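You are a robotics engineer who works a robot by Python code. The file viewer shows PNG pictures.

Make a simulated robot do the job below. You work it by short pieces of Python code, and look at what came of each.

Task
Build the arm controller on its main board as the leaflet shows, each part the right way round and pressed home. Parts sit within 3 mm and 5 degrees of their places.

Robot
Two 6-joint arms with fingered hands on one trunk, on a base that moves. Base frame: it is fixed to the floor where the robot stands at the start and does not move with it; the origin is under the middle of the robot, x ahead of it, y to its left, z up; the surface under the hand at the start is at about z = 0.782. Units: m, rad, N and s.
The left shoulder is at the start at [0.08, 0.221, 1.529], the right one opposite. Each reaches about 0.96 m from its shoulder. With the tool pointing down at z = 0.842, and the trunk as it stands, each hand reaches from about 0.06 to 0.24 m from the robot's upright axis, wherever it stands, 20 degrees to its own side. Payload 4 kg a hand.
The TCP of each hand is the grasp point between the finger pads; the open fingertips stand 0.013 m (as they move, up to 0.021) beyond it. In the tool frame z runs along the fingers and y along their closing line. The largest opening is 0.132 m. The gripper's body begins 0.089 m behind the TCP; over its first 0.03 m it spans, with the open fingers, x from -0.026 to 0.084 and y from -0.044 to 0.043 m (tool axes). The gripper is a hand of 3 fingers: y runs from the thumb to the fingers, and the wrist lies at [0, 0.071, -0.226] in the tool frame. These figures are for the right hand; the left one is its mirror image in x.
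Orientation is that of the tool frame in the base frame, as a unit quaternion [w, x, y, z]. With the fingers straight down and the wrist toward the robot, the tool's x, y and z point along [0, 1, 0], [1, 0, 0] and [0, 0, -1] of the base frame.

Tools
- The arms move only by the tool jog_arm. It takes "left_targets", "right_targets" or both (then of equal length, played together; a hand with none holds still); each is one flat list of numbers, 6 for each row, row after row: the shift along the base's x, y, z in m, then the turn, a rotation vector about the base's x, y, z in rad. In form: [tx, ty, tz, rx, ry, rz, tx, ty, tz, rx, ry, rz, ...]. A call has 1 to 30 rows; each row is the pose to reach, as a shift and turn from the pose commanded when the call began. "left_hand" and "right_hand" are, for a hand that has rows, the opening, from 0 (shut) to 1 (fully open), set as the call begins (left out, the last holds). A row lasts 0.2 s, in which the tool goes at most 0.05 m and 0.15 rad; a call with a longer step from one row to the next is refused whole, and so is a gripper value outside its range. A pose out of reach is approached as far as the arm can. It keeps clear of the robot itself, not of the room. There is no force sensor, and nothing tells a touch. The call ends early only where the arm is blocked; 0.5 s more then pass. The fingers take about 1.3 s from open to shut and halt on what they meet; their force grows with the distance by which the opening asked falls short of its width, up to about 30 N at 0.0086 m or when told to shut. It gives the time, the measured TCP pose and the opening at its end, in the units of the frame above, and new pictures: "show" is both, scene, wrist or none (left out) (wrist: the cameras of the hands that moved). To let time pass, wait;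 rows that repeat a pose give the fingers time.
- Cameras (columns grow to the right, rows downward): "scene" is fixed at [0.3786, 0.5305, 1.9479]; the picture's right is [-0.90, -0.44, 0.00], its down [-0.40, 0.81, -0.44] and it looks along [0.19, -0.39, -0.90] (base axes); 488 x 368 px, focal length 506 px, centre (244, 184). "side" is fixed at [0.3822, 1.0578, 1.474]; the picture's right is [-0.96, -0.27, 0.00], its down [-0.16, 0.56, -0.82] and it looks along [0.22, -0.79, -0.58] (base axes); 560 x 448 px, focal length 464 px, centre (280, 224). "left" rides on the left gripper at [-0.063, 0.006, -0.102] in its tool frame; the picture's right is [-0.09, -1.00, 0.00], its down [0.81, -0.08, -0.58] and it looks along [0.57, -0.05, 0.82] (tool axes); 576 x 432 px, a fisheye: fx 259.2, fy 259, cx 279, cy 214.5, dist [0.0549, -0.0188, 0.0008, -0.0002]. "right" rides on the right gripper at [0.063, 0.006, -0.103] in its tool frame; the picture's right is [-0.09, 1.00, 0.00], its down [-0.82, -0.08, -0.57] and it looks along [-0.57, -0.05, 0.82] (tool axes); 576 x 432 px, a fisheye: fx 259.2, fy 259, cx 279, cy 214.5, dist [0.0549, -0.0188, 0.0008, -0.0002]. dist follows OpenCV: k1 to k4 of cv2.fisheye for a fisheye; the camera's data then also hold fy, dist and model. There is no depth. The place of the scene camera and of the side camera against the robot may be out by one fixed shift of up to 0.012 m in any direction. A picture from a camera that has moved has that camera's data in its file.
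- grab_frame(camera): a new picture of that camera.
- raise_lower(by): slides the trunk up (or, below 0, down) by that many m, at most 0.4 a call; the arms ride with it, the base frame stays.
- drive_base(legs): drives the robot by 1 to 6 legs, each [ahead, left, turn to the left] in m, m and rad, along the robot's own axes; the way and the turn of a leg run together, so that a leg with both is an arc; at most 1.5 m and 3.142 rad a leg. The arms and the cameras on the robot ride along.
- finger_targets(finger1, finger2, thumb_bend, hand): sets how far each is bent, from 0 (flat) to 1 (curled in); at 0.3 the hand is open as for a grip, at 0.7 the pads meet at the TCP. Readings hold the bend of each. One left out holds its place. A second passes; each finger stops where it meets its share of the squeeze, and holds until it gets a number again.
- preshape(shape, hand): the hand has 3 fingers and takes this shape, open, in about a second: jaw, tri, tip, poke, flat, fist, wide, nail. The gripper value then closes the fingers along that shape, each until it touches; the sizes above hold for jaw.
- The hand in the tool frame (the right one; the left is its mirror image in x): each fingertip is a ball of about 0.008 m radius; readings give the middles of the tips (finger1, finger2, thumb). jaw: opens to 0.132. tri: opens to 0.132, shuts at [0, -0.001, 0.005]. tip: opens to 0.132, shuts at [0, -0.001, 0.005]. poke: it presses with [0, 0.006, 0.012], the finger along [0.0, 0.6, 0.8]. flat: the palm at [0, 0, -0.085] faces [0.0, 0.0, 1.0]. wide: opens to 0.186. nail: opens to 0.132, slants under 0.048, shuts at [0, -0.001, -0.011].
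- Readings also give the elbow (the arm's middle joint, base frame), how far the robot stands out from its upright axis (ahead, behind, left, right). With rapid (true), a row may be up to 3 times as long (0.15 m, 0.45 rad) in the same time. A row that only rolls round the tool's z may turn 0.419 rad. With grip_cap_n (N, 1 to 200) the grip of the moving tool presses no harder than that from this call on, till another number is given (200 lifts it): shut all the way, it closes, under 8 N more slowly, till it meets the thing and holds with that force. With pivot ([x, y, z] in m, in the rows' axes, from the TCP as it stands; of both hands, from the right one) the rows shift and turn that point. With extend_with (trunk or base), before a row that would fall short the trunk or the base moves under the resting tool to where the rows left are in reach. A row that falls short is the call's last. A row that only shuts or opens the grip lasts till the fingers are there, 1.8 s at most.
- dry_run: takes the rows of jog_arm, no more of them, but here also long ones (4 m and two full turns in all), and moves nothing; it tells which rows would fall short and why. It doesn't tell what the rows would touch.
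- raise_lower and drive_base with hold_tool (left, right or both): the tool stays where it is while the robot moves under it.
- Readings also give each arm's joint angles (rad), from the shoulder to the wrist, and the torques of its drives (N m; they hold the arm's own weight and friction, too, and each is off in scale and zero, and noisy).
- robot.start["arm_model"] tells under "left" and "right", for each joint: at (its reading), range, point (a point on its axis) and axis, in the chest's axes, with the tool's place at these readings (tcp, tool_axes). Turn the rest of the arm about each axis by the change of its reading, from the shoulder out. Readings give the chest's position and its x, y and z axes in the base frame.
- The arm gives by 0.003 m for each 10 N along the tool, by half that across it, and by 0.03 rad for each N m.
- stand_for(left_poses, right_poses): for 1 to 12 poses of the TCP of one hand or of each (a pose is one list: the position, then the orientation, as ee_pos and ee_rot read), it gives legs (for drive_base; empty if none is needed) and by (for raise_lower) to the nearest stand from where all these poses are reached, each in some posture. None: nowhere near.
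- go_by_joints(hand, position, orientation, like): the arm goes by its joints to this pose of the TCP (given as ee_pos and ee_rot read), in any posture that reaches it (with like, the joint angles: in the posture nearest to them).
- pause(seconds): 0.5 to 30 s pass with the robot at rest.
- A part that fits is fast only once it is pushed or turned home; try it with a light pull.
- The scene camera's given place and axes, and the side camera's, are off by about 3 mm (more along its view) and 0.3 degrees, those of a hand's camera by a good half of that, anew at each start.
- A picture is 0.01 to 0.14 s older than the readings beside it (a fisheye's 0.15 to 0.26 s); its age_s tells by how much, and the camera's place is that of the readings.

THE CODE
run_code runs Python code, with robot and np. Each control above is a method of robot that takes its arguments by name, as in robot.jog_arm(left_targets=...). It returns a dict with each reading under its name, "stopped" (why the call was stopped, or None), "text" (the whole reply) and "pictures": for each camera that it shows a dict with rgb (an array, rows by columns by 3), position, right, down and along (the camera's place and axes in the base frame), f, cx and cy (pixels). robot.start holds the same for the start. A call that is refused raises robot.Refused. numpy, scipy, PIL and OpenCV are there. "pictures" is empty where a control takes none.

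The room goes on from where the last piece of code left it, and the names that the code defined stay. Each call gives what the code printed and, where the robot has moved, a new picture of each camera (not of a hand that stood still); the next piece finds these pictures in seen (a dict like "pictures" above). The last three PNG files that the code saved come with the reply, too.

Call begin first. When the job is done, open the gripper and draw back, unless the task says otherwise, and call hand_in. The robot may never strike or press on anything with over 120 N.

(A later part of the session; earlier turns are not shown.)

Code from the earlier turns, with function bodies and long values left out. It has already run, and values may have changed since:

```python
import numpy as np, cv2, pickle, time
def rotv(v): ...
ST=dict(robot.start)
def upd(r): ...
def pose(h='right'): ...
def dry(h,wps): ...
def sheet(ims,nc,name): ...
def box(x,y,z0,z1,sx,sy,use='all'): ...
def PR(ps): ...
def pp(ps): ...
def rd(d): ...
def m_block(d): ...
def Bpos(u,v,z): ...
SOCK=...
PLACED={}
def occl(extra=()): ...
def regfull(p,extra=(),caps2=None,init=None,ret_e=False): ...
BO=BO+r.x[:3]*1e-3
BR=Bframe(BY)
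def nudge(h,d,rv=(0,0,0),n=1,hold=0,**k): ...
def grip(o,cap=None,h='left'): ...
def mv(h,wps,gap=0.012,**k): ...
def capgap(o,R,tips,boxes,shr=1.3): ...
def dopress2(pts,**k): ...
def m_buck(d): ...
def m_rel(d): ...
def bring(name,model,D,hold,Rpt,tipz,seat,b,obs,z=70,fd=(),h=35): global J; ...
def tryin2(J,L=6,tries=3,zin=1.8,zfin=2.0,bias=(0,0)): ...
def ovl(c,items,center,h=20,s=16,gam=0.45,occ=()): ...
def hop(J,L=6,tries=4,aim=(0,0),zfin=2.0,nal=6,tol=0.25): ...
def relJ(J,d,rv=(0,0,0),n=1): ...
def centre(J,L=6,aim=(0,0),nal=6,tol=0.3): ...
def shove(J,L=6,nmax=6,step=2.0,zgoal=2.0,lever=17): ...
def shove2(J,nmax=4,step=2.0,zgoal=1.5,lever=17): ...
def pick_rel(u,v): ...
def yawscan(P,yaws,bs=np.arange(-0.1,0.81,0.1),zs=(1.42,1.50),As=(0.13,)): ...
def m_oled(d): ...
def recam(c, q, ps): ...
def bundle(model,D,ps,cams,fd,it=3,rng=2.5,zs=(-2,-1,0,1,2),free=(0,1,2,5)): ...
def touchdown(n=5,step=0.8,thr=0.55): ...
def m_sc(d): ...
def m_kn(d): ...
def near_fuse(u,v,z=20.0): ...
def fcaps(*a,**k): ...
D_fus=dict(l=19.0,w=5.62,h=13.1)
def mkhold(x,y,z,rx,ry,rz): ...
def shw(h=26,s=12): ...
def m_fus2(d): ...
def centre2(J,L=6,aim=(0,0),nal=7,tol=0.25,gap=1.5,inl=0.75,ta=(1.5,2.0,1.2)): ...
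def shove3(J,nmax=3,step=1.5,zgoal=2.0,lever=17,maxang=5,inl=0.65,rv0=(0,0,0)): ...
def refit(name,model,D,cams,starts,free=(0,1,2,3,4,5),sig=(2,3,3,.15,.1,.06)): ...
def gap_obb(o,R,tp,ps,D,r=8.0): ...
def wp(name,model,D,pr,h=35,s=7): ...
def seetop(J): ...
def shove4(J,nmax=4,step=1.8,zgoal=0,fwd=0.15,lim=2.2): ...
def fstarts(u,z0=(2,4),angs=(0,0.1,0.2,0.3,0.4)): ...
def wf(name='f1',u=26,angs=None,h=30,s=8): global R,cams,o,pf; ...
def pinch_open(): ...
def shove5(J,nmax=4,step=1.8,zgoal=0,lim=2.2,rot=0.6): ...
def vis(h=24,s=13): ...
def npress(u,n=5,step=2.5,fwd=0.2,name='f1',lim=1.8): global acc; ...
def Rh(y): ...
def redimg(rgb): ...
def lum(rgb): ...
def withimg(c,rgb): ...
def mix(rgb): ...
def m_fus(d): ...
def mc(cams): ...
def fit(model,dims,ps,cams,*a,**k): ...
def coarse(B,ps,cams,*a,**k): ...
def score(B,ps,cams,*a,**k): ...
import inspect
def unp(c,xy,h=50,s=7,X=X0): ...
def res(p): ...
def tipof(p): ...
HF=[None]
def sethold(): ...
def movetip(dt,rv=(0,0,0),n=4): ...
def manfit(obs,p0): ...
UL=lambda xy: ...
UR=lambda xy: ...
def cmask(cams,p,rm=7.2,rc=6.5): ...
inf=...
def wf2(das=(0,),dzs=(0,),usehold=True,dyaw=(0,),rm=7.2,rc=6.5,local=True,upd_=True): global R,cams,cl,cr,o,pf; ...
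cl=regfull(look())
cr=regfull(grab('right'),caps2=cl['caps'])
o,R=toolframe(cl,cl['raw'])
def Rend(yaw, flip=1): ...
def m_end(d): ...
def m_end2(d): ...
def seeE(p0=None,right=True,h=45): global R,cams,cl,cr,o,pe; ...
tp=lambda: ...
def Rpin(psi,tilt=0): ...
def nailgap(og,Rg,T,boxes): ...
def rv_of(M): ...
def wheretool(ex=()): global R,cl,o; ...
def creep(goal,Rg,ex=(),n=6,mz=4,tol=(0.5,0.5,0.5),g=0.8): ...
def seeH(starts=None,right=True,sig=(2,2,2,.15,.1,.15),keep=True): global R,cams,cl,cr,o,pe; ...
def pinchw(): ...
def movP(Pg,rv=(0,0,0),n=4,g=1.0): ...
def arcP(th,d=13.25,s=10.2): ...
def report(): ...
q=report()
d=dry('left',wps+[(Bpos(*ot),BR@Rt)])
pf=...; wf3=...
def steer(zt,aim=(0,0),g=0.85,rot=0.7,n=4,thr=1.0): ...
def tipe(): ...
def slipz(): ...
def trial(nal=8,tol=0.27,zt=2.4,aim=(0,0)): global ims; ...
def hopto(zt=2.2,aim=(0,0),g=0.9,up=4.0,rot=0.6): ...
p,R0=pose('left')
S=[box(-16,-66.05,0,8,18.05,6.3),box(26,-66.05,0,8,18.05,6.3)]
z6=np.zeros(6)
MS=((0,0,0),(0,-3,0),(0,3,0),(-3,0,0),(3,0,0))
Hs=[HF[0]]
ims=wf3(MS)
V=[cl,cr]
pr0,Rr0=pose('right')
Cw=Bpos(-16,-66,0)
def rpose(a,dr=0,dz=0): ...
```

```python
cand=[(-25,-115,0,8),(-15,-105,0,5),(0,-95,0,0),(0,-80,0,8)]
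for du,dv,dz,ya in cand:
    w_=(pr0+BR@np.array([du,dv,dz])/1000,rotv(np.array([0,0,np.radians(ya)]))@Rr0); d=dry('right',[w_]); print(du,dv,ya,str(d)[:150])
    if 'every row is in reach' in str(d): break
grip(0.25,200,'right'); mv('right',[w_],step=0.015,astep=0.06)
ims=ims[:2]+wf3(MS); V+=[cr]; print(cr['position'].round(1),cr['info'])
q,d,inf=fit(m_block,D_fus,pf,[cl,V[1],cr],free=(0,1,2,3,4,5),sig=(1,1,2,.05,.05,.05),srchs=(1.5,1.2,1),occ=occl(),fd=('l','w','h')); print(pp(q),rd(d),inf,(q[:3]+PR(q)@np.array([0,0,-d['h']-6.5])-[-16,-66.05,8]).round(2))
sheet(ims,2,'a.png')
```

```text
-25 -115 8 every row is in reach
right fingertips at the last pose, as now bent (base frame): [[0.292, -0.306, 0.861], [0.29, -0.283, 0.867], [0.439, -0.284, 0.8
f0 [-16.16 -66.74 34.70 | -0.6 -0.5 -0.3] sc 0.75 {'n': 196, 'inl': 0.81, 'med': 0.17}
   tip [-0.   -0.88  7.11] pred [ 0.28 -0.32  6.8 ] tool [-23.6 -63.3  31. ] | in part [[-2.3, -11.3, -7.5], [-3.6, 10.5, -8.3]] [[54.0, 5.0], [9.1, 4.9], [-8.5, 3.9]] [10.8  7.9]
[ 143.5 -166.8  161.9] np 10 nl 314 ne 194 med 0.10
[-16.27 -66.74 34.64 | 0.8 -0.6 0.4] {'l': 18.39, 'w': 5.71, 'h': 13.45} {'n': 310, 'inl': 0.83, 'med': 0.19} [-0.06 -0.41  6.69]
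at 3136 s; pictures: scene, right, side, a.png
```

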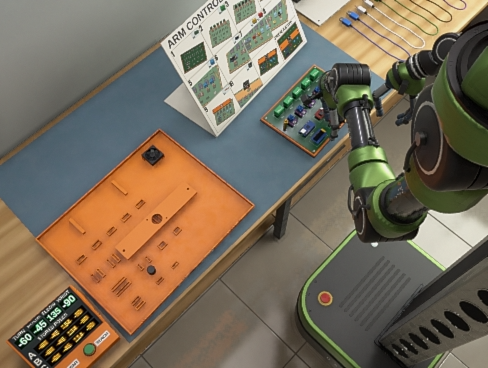

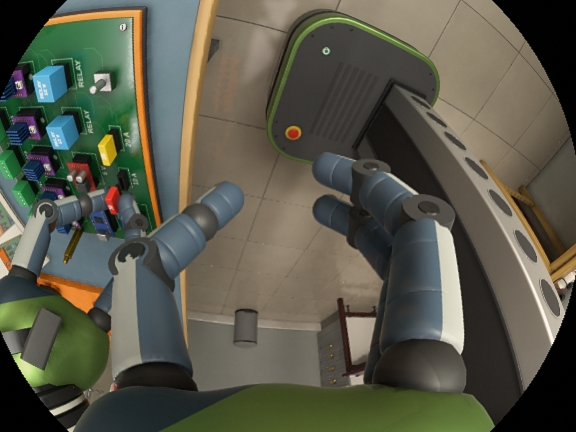

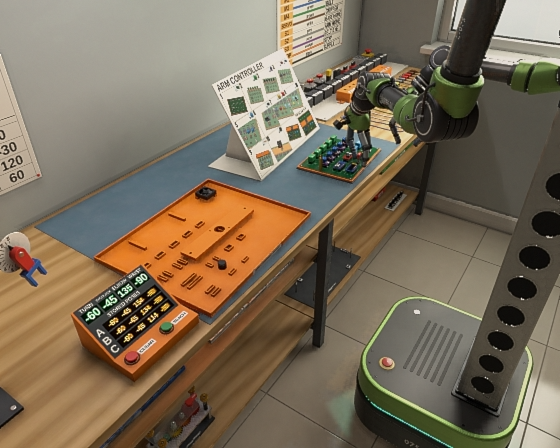

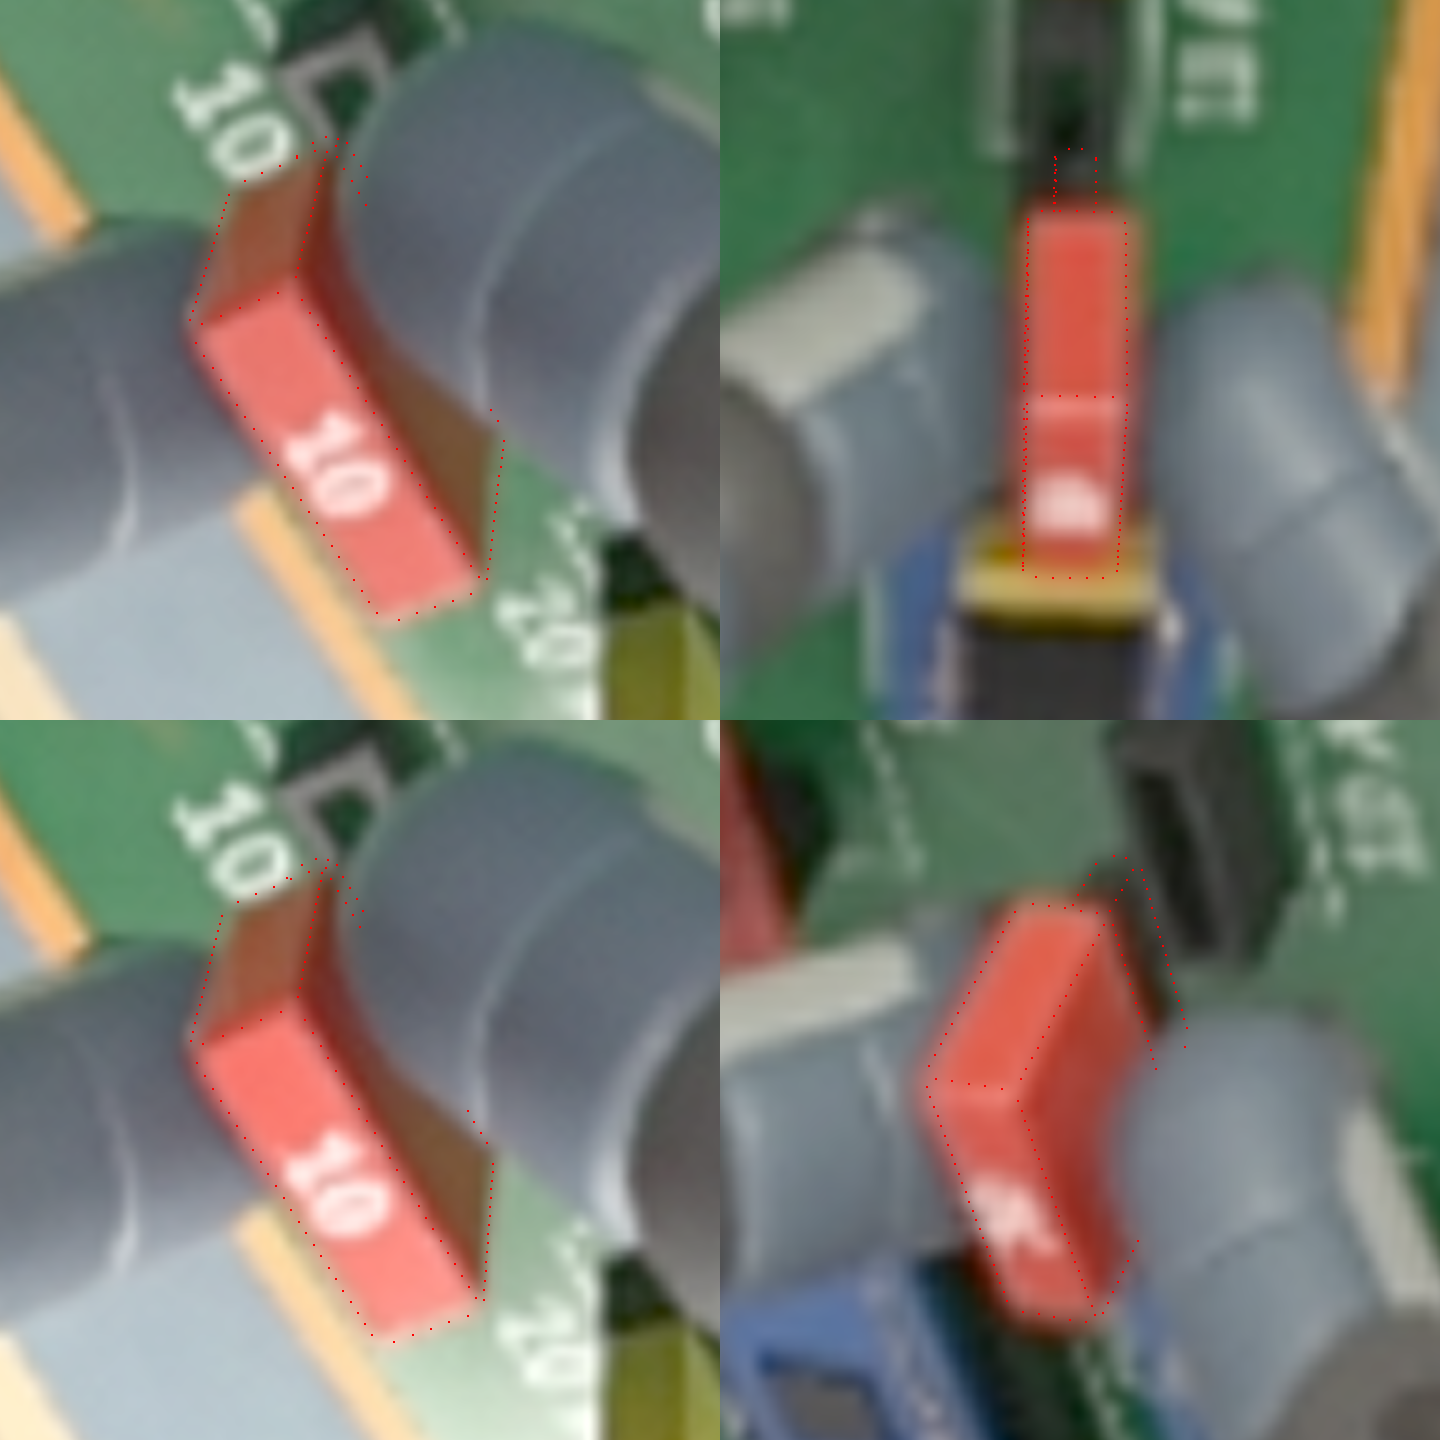

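```python
pf=q.copy(); pf[2]-=0.2; sethold()
mv('right',[(pr0,Rr0)],step=0.015,astep=0.06); grip(1.0,200,'right'); upd(robot.pause(seconds=0.5))
BIAS=np.array([0.3,0.1,0.1])
def corner(s): return pf[:3]+PR(pf)@np.array([7.15*s,0,-19.6])-[-16,-66.05,8]-BIAS
def see4(ms=((0,0,0),(0,-3,0),(0,3,0))):
    global ims
    import io,contextlib
    with contextlib.redirect_stdout(io.StringIO()): ims=wf3(ms)
    p,_=pose('left'); print('L',corner(-1).round(2),'R',corner(1).round(2),'ang',np.degrees(pf[3:]).round(1),'slip %.1f'%slipz(),'tool',o.round(1),'rob',(BR.T@(p-BO)*1000).round(1))
def moveL(d,rv=(0,0,0),n=4):
    rv=np.array(rv,float); arm=corner(-1)+[-16,-66.05,8]-o; nudge('left',BR@(np.array(d,float)-(rotv(rv)@arm-arm))/1000,BR@rv,n)
see4(); moveL(np.array([-6.55,0,4.0])-corner(-1),np.radians([0,-9,0])-pf[3:],n=8); see4()
for i in range(5):
    e=np.array([-6.55,0,1.8])-corner(-1)
    if abs(e[0])<0.55 and abs(e[1])<0.22 and abs(e[2])<0.8: break
    moveL(e*[0.7,0.7,0.7],n=5); see4()
sheet(ims,2,'a.png')
```

```text
L [-7.35 -0.57  6.7 ] R [ 6.95 -0.52  6.69] ang [0.8 0.  0.2] slip -7.6 tool [-23.5 -63.3  31. ] rob [-23.5 -62.2  30.5]
L [-7.17  0.25  4.54] R [7.02 0.14 6.33] ang [-0.6 -7.2 -0.5] slip -8.1 tool [-24.7 -62.3  28. ] rob [-24.7 -61.   28.8]
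L [-6.62 -0.17  1.85] R [ 7.55 -0.13  3.78] ang [ 0.3 -7.8  0.2] slip -7.6 tool [-24.6 -62.7  25.8] rob [-24.7 -61.5  25.1]
at 3144 s; pictures: scene, right, left, side, a.png
```

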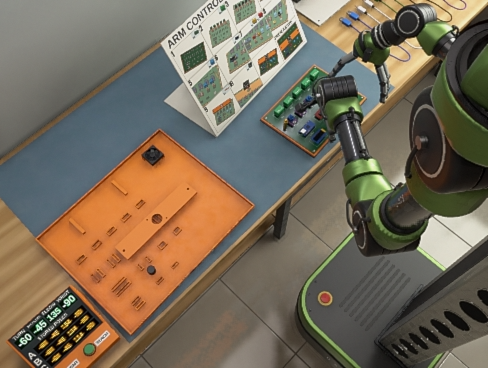

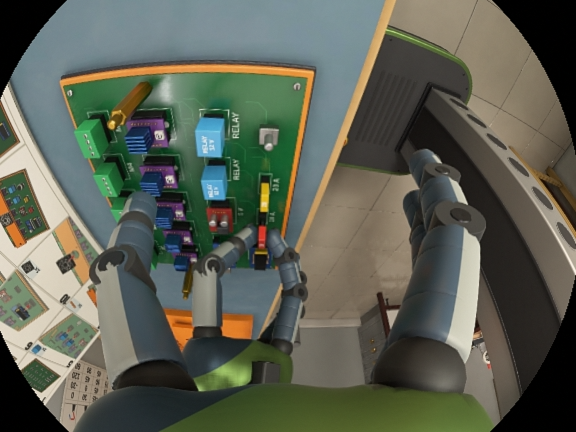

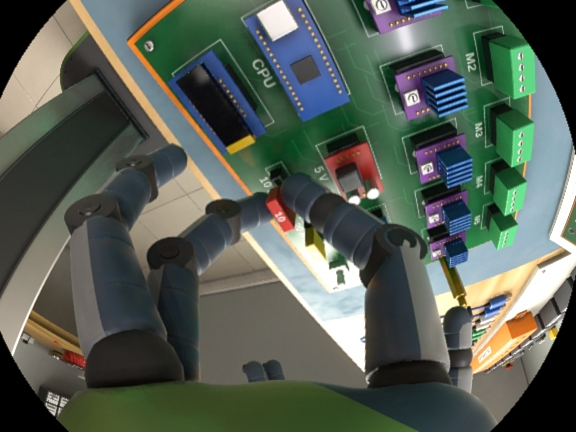

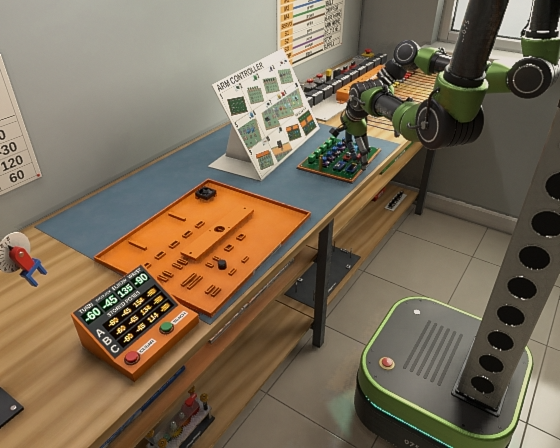

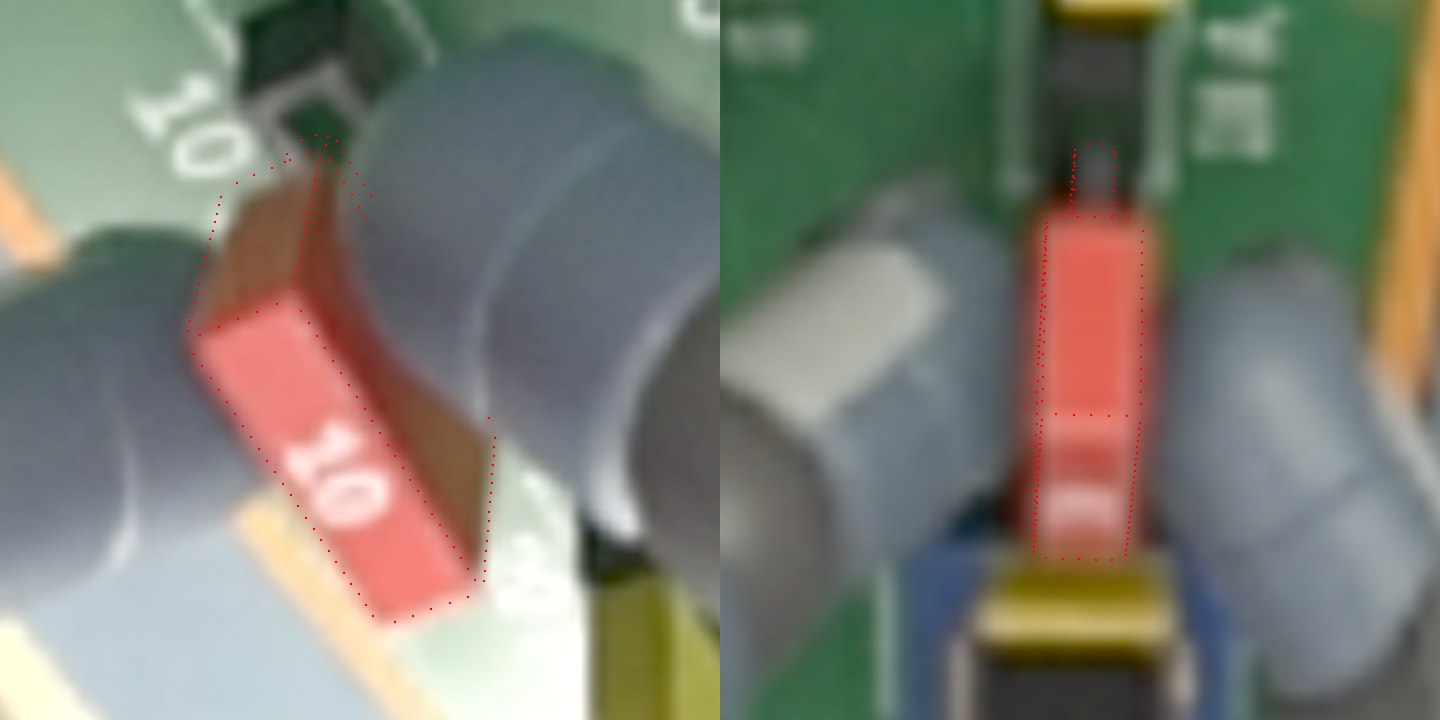

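```python
moveL([0,0.1,-2.8],n=8); see4(); sheet(ims,2,'a.png')
```

```text
L [-7.12  0.01 -0.52] R [7.02 0.14 1.65] ang [ 1.  -8.8  0.6] slip -7.9 tool [-25.2 -62.8  23.2] rob [-25.  -62.   23.6]
at 3147 s; pictures: scene, side, a.png
```

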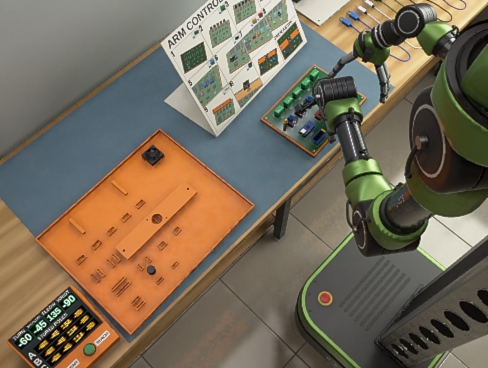

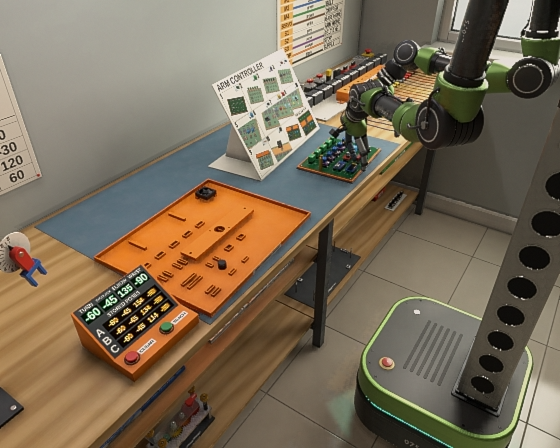

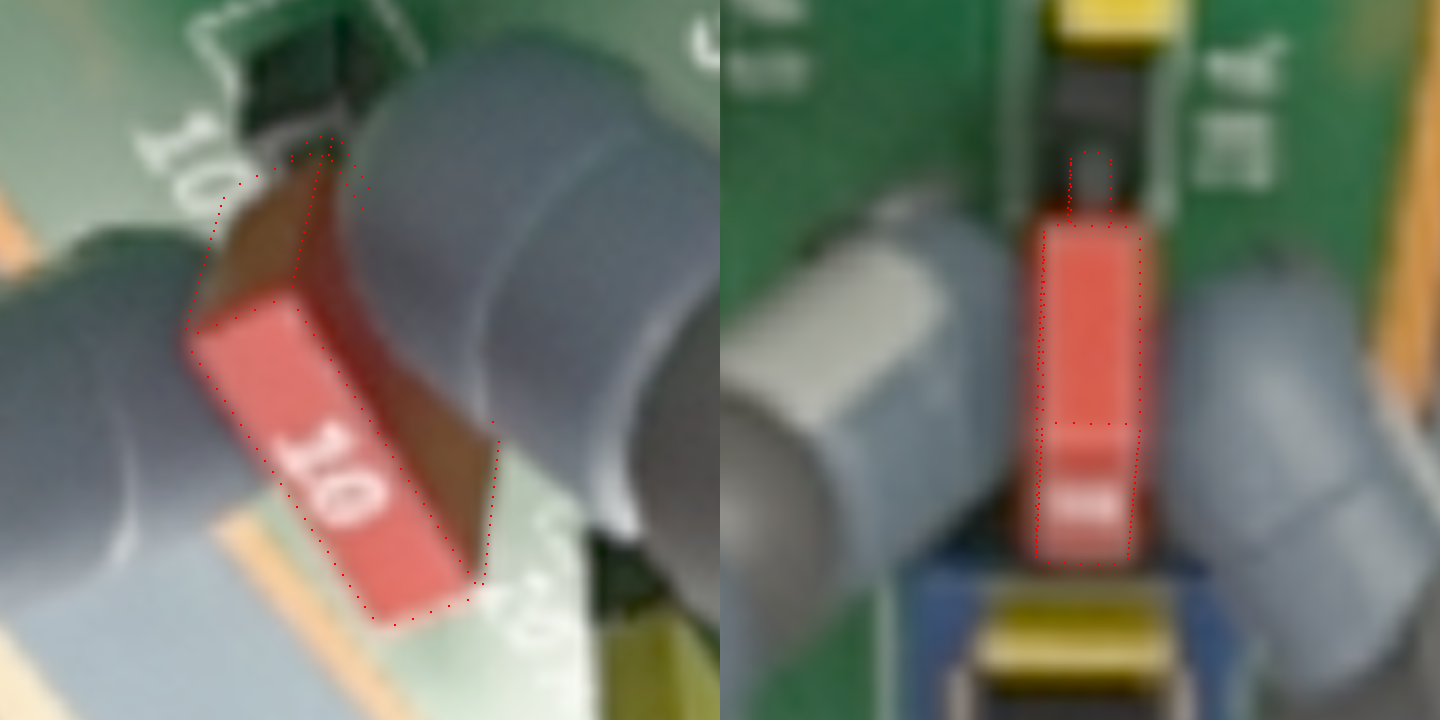

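```python
out=[]
for k in range(2):
    moveL([-0.15,0,-1.3],n=5); see4(); out+=ims
    if slipz()<-8.5 or np.degrees(pf[4])<-12.5: break
sheet(out,2,'a.png')
```

```text
L [-7.32  0.17 -1.39] R [6.8  0.15 0.88] ang [-0.1 -9.1 -0.1] slip -8.3 tool [-25.1 -62.3  22. ] rob [-24.3 -61.1  22.7]
L [-7.15  0.09 -2.95] R [ 6.86  0.22 -0.11] ang [  2.7 -11.5   0.8] slip -7.8 tool [-25.7 -63.   21. ] rob [-26.  -63.1  19.9]
at 3150 s; pictures: scene, side, a.png
```

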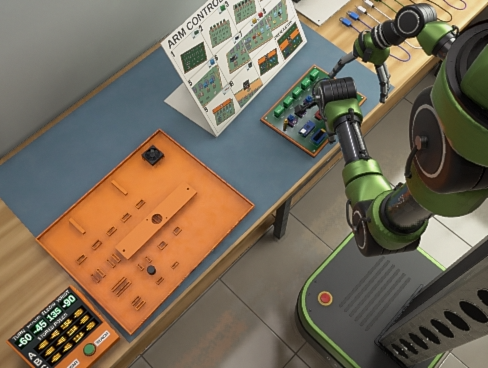

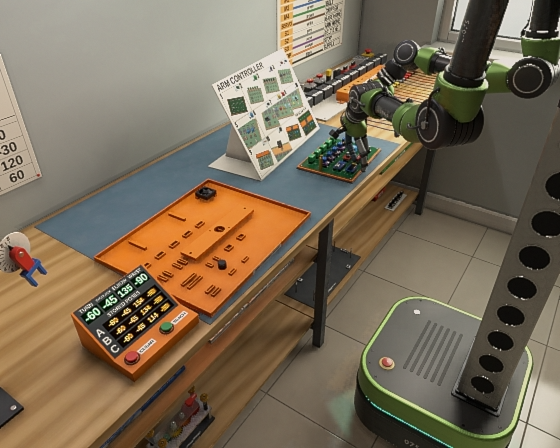

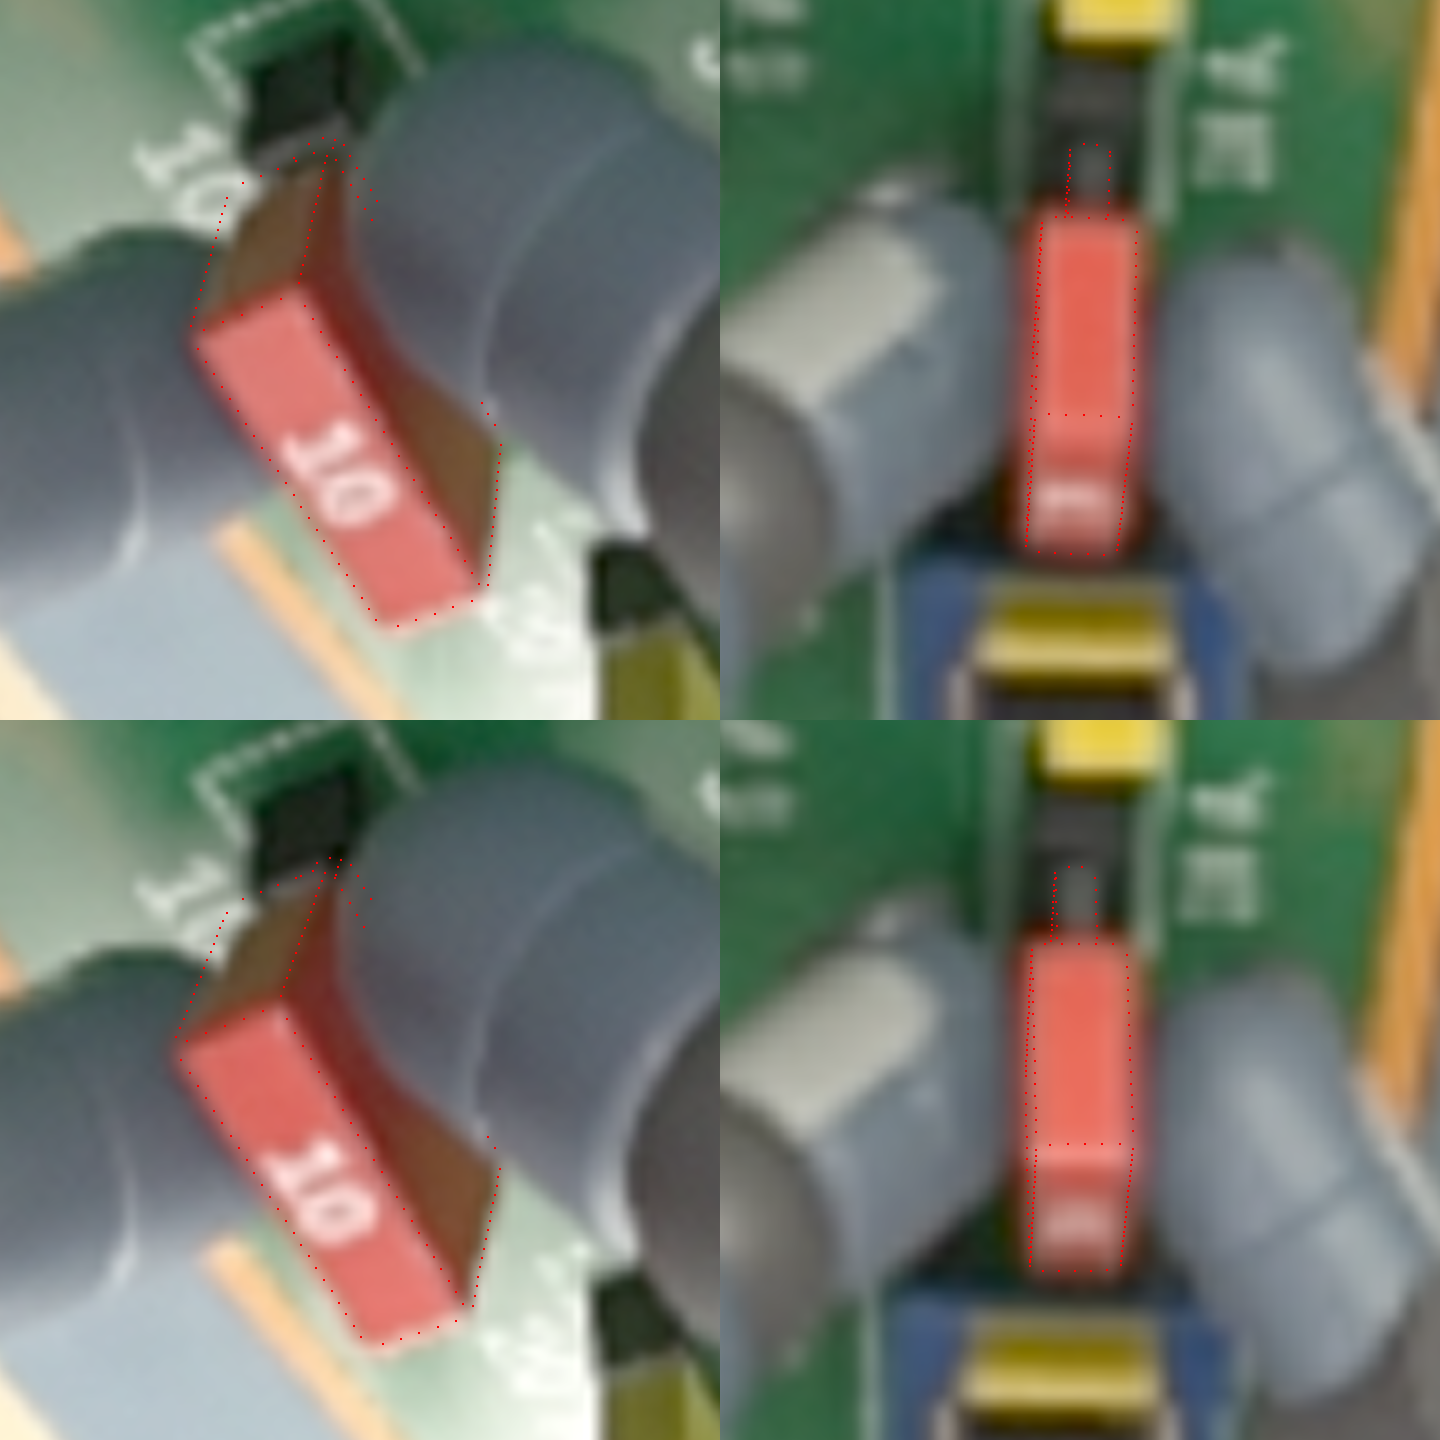

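```python
out=[]
moveL([-0.1,0.1,0],np.radians([-1,5.5,0]),n=6); see4(); out+=ims
if corner(1)[2]<-0.7:
    a=np.degrees(pf[3:]); moveL([0,0,-0.2],np.radians([-0.5*a[0],-0.9*a[1],0]),n=6); see4(); out+=ims
sheet(out,2,'a.png')
```

```text
L [-6.53 -0.23 -2.52] R [ 7.62 -0.28 -0.45] ang [ 0.  -8.3 -0.2] slip -8.7 tool [-23.6 -62.6  20.9] rob [-22.8 -62.2  21. ]
at 3152 s; pictures: scene, left, side, a.png
```

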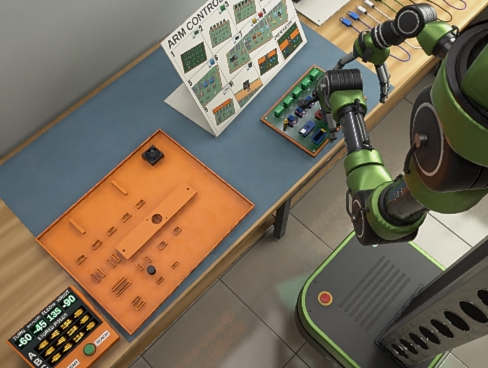

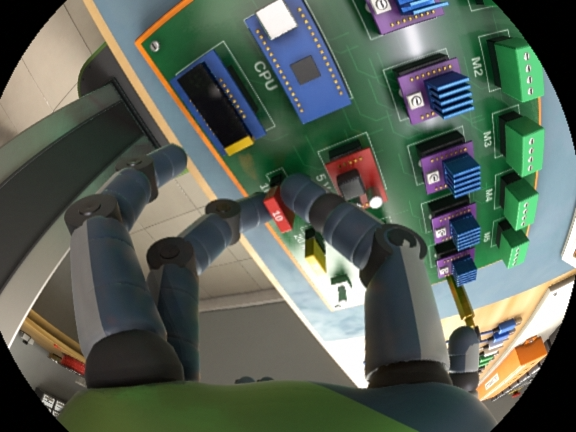

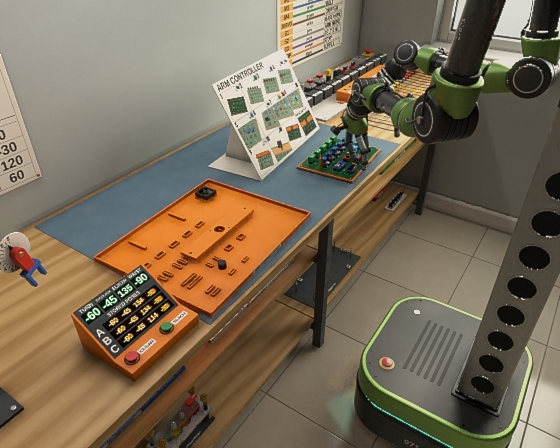

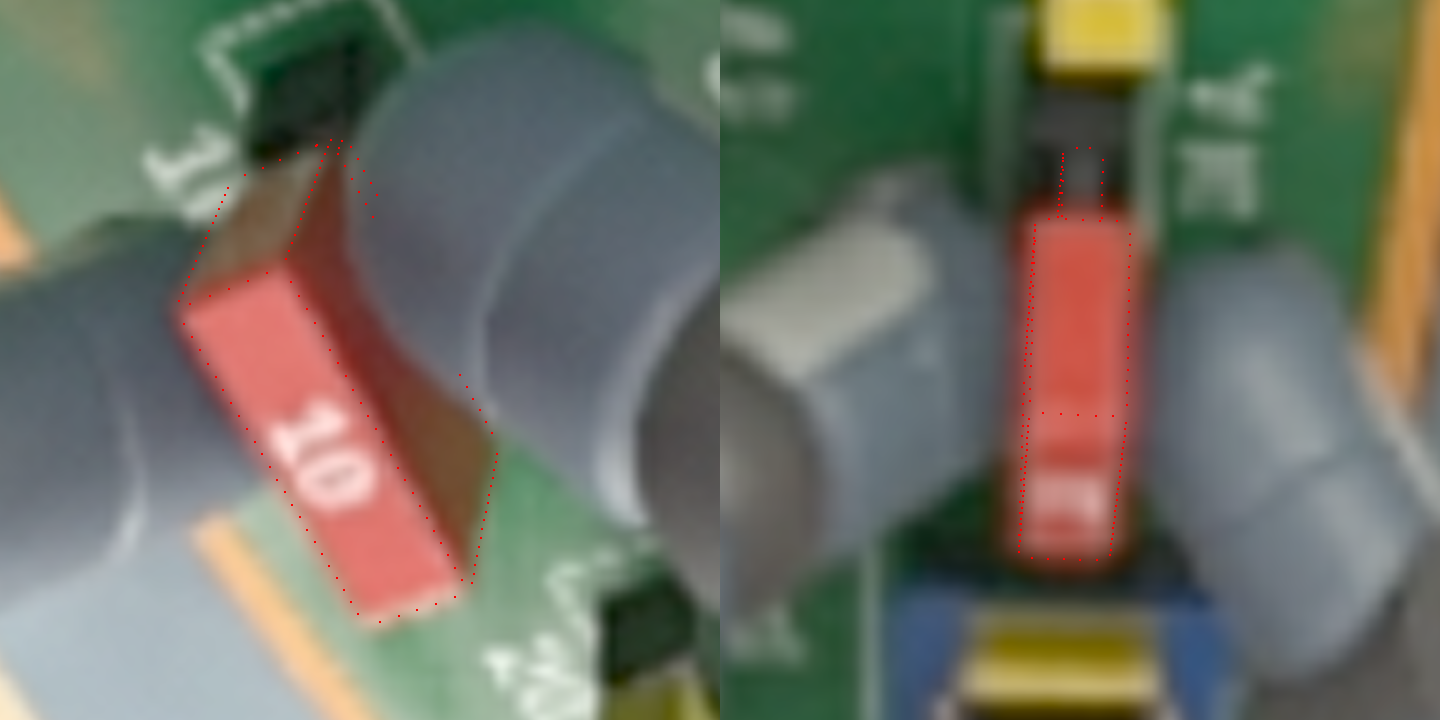

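```python
out=[]
P=pinchw(); movP(P+[-0.2,0.15,0.9],n=4); see4(); out+=ims
P=pinchw(); du=np.clip(6.9-corner(1)[0],-1,0); movP(P+[du+0.4,-0.6*corner(1)[1],0],np.radians([0,3,0]),n=5); see4(); out+=ims
sheet(out,2,'a.png')
```

```text
L [-6.63 -0.17 -2.3 ] R [ 7.56 -0.22 -0.57] ang [-0.8 -6.9 -0.2] slip -8.4 tool [-23.8 -62.3  21.3] rob [-23.1 -62.1  21.4]
L [-6.91  0.37 -1.79] R [ 7.3   0.17 -0.14] ang [-2.  -6.6 -0.9] slip -8.1 tool [-24.1 -61.8  22.3] rob [-24.7 -60.   22.5]
at 3156 s; pictures: scene, side, a.png
```

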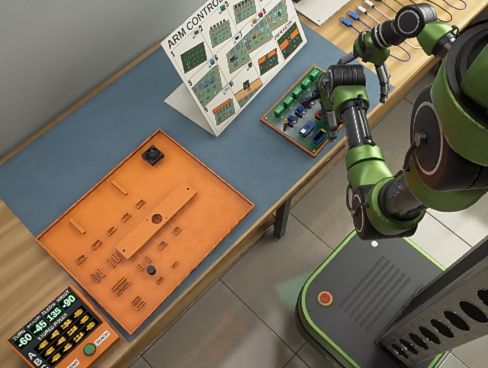

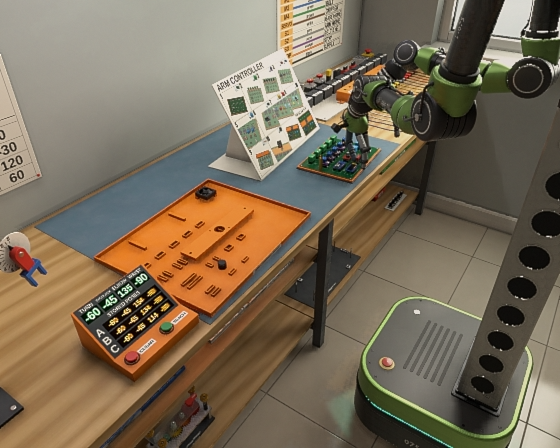

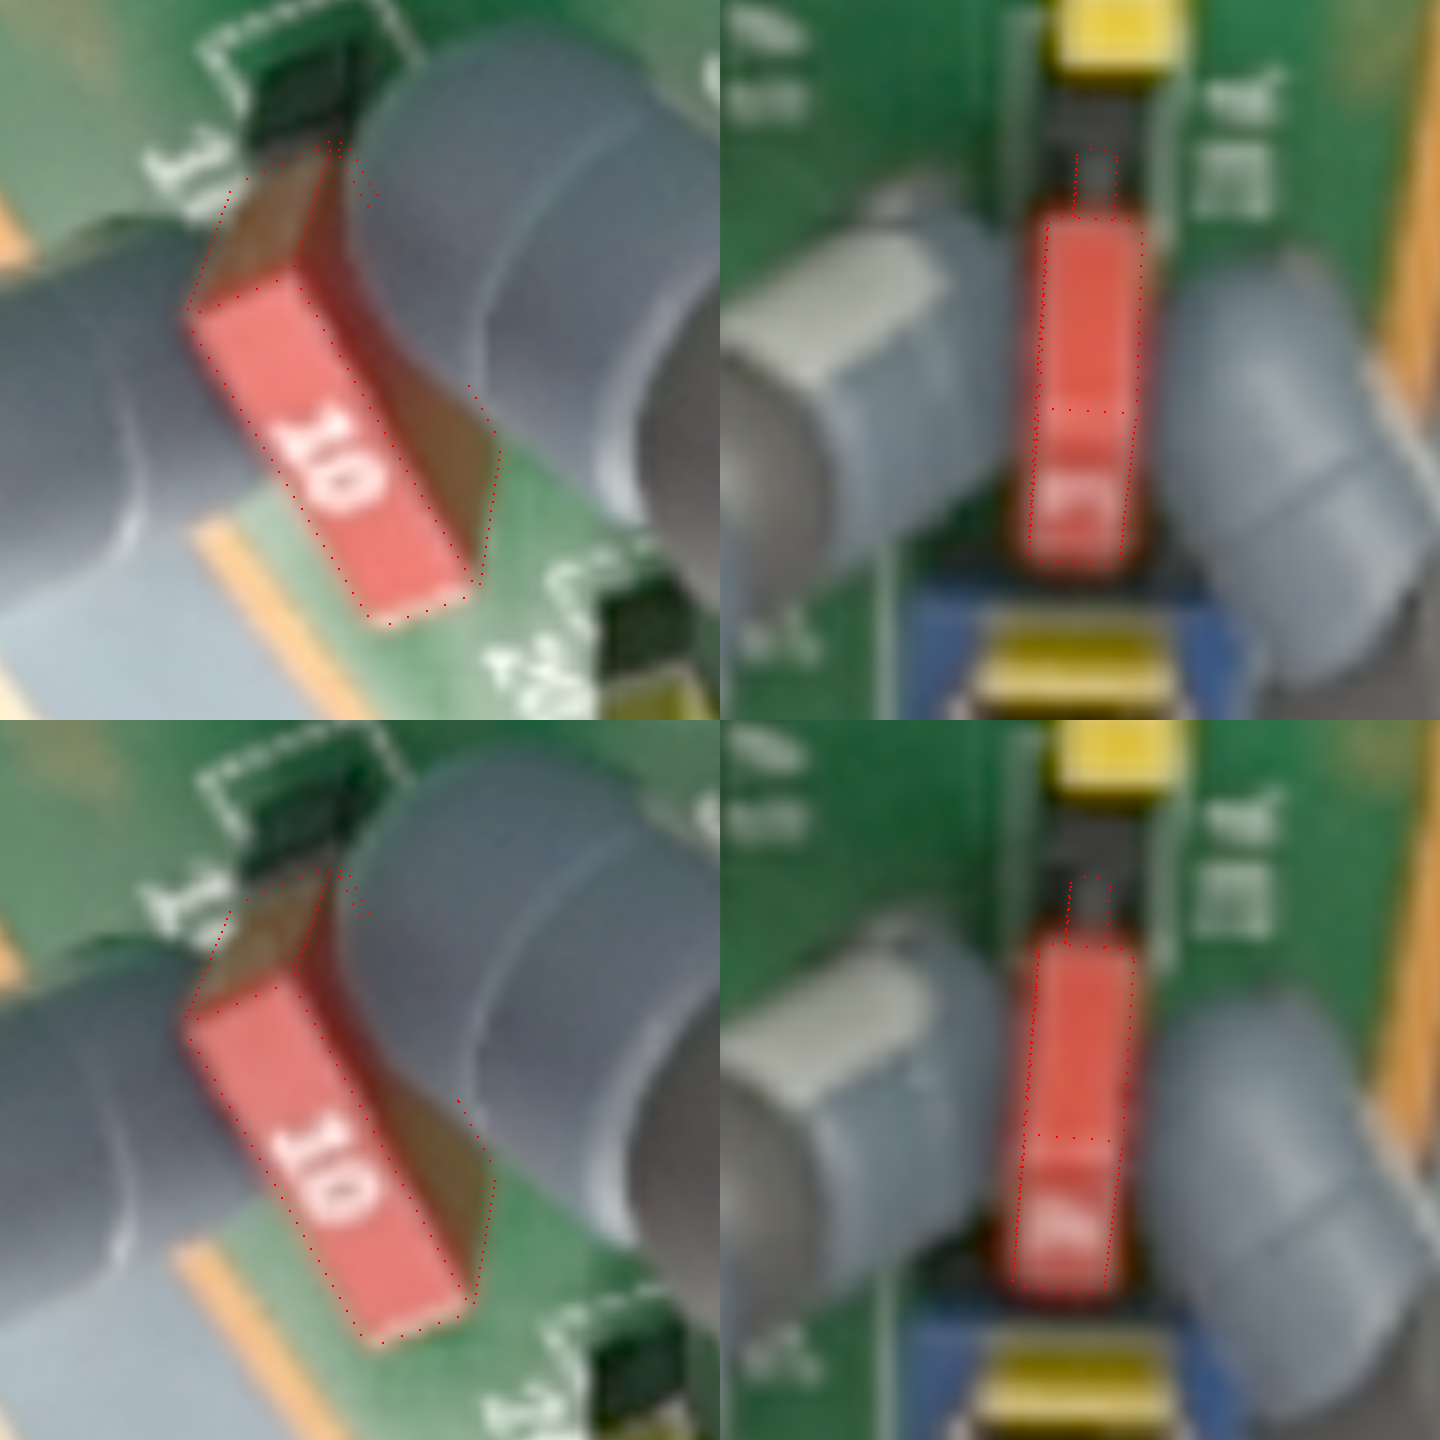

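```python
P=pinchw(); movP(P+[0.0,-0.25,-1.2],n=6); see4(); sheet(ims,2,'a.png')
```

```text
L [-7.02 -0.41 -2.22] R [ 7.1  -0.04  0.01] ang [-1.9 -9.   1.3] slip -8.7 tool [-24.1 -62.3  21.5] rob [-25.2 -61.5  21.3]
at 3158 s; pictures: scene, side, a.png
```

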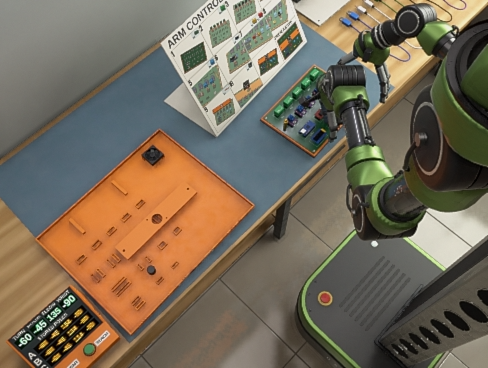

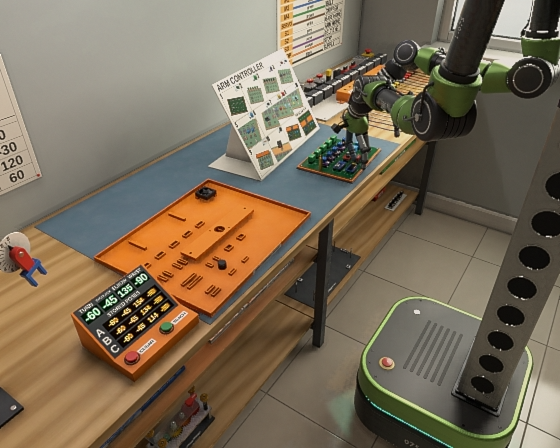

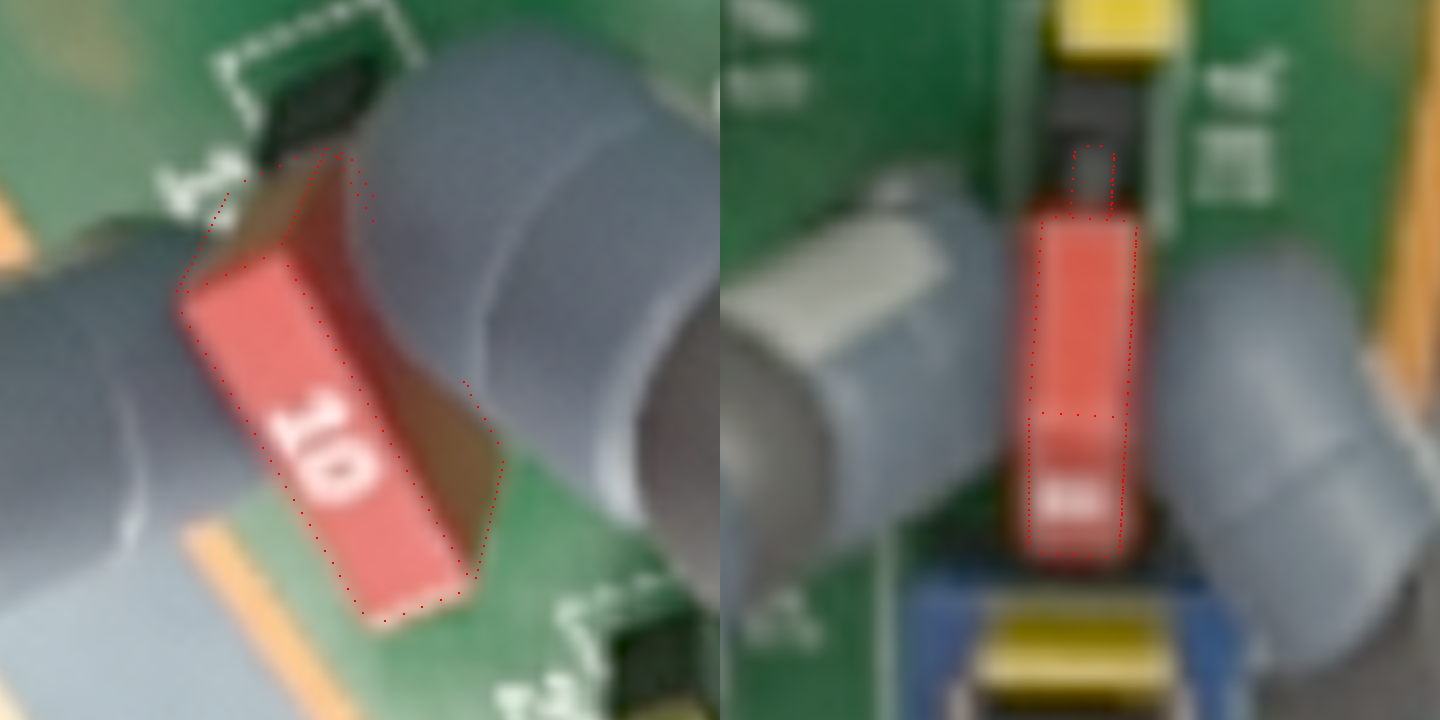

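```python
out=[]
P=pinchw(); movP(P+[-0.2,0.0,1.3],n=4); see4()
P=pinchw(); movP(P+[0.0,0,np.clip(-1.3-corner(-1)[2],-0.8,0.5)],np.radians([0,5,0]),n=6); see4(); out+=ims
if corner(-1)[2]<-0.5 and corner(1)[0]<7.0:
    P=pinchw(); movP(P+[0.1,0,-2.0],np.radians([0,5,0]),n=8); see4(); out+=ims
sheet(out,2,'a.png')
```

```text
L [-6.85 -0.54 -2.33] R [ 7.24 -0.12  0.1 ] ang [-1.7 -9.8  1.5] slip -8.7 tool [-24.  -62.3  21.4] rob [-25.2 -61.5  21.3]
L [-6.74 -0.4  -1.34] R [ 7.53 -0.14 -0.37] ang [-3.  -3.9  0.9] slip -8.2 tool [-22.9 -62.   22.9] rob [-23.2 -61.4  22.8]
at 3161 s; pictures: scene, left, side, a.png
```

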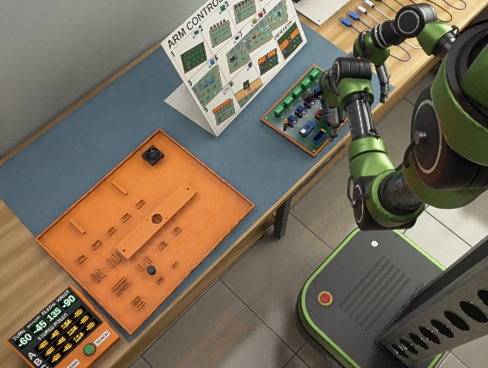

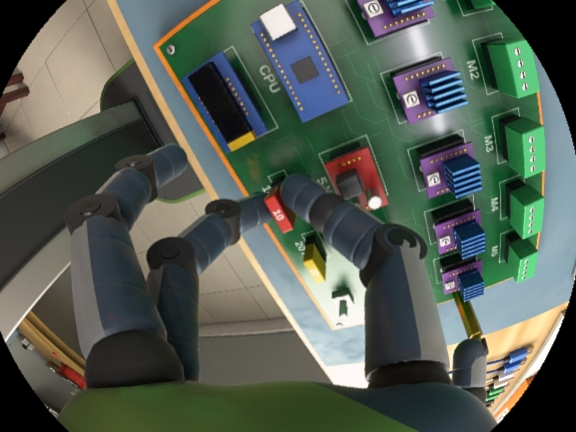

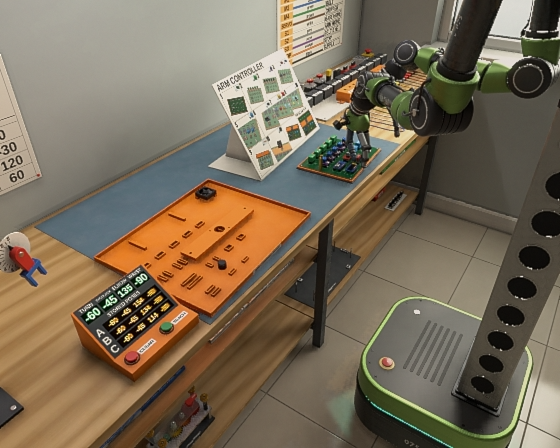

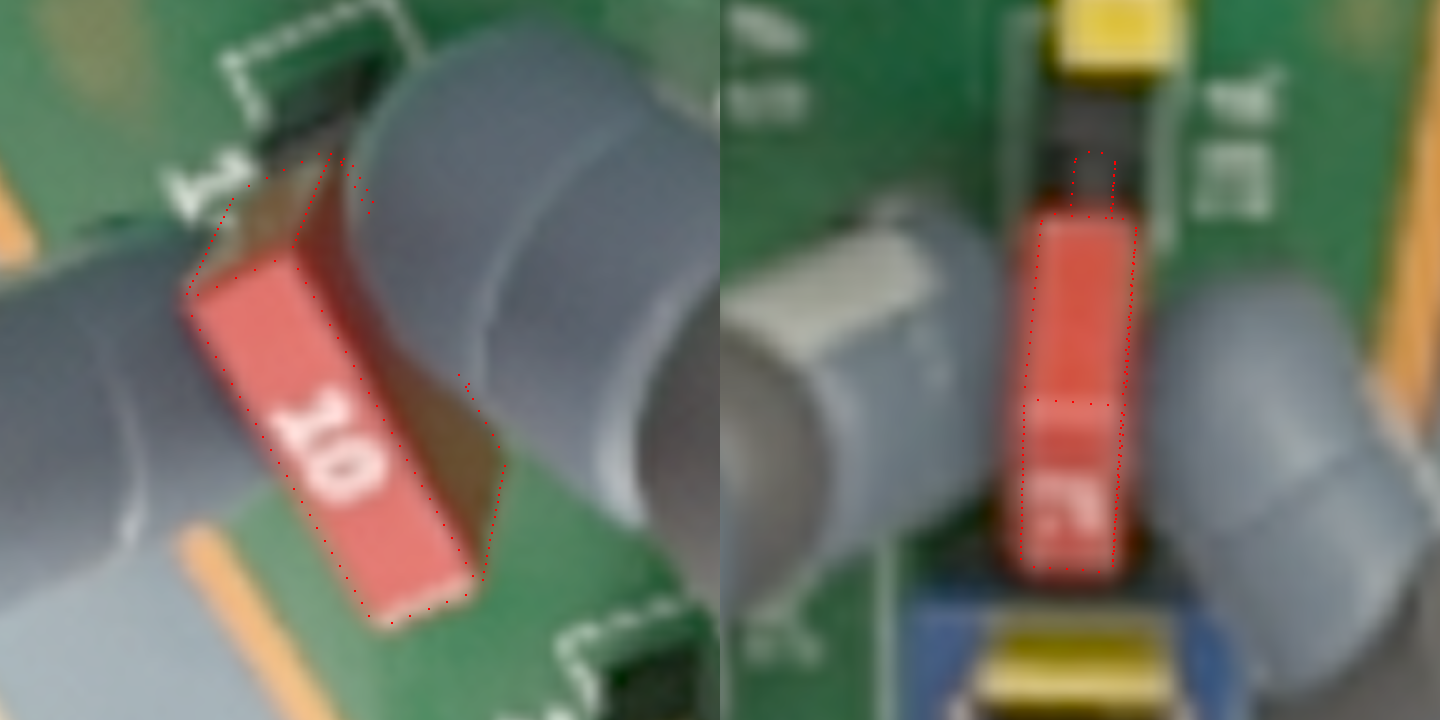

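```python
print('hand up axis',(-R[:,2]).round(2))
moveL([-0.9,0.2,0.0],np.radians([1.5,-7,0]),n=8); see4(); sheet(ims,2,'a.png')
p,R0=pose('left'); print(dry('left',[(p,rotv(BR@np.radians([0,16,0]))@R0)]))
T=np.array(ST['left_fingertips']); R2=rotv(np.radians([0,16,0]))@R; o2=pinchw()-[0,0,2]+rotv(np.radians([0,16,0]))@(o-pinchw()); print({k:capgap(o2,R2,T,PLACED[k]) for k in('f1','buck','r0')},nailgap(o2,R2,T,SOCK))
```

```text
hand up axis [0.11 0.12 0.99]
L [-7.66 -0.26 -0.4 ] R [ 6.19 -0.04  3.13] ang [ -1.7 -14.3   0.7] slip -8.8 tool [-26.  -62.4  23.3] rob [-26.5 -61.   22.7]
every row is in reach
left fingertips at the last pose, as now bent (base frame): [[0.477, -0.189, 0.824], [0.49, -0.236, 0.81], [0.511, -0.241, 0.809]]
{'f1': array([75.2, 31.7, 25.4]), 'buck': array([68.8, 32.6,  3.6]), 'r0': array([99. , 59.4, 24.8])} [np.float64(19.9), np.float64(5.9), np.float64(4.2)]
at 3164 s; pictures: scene, left, side, a.png
```

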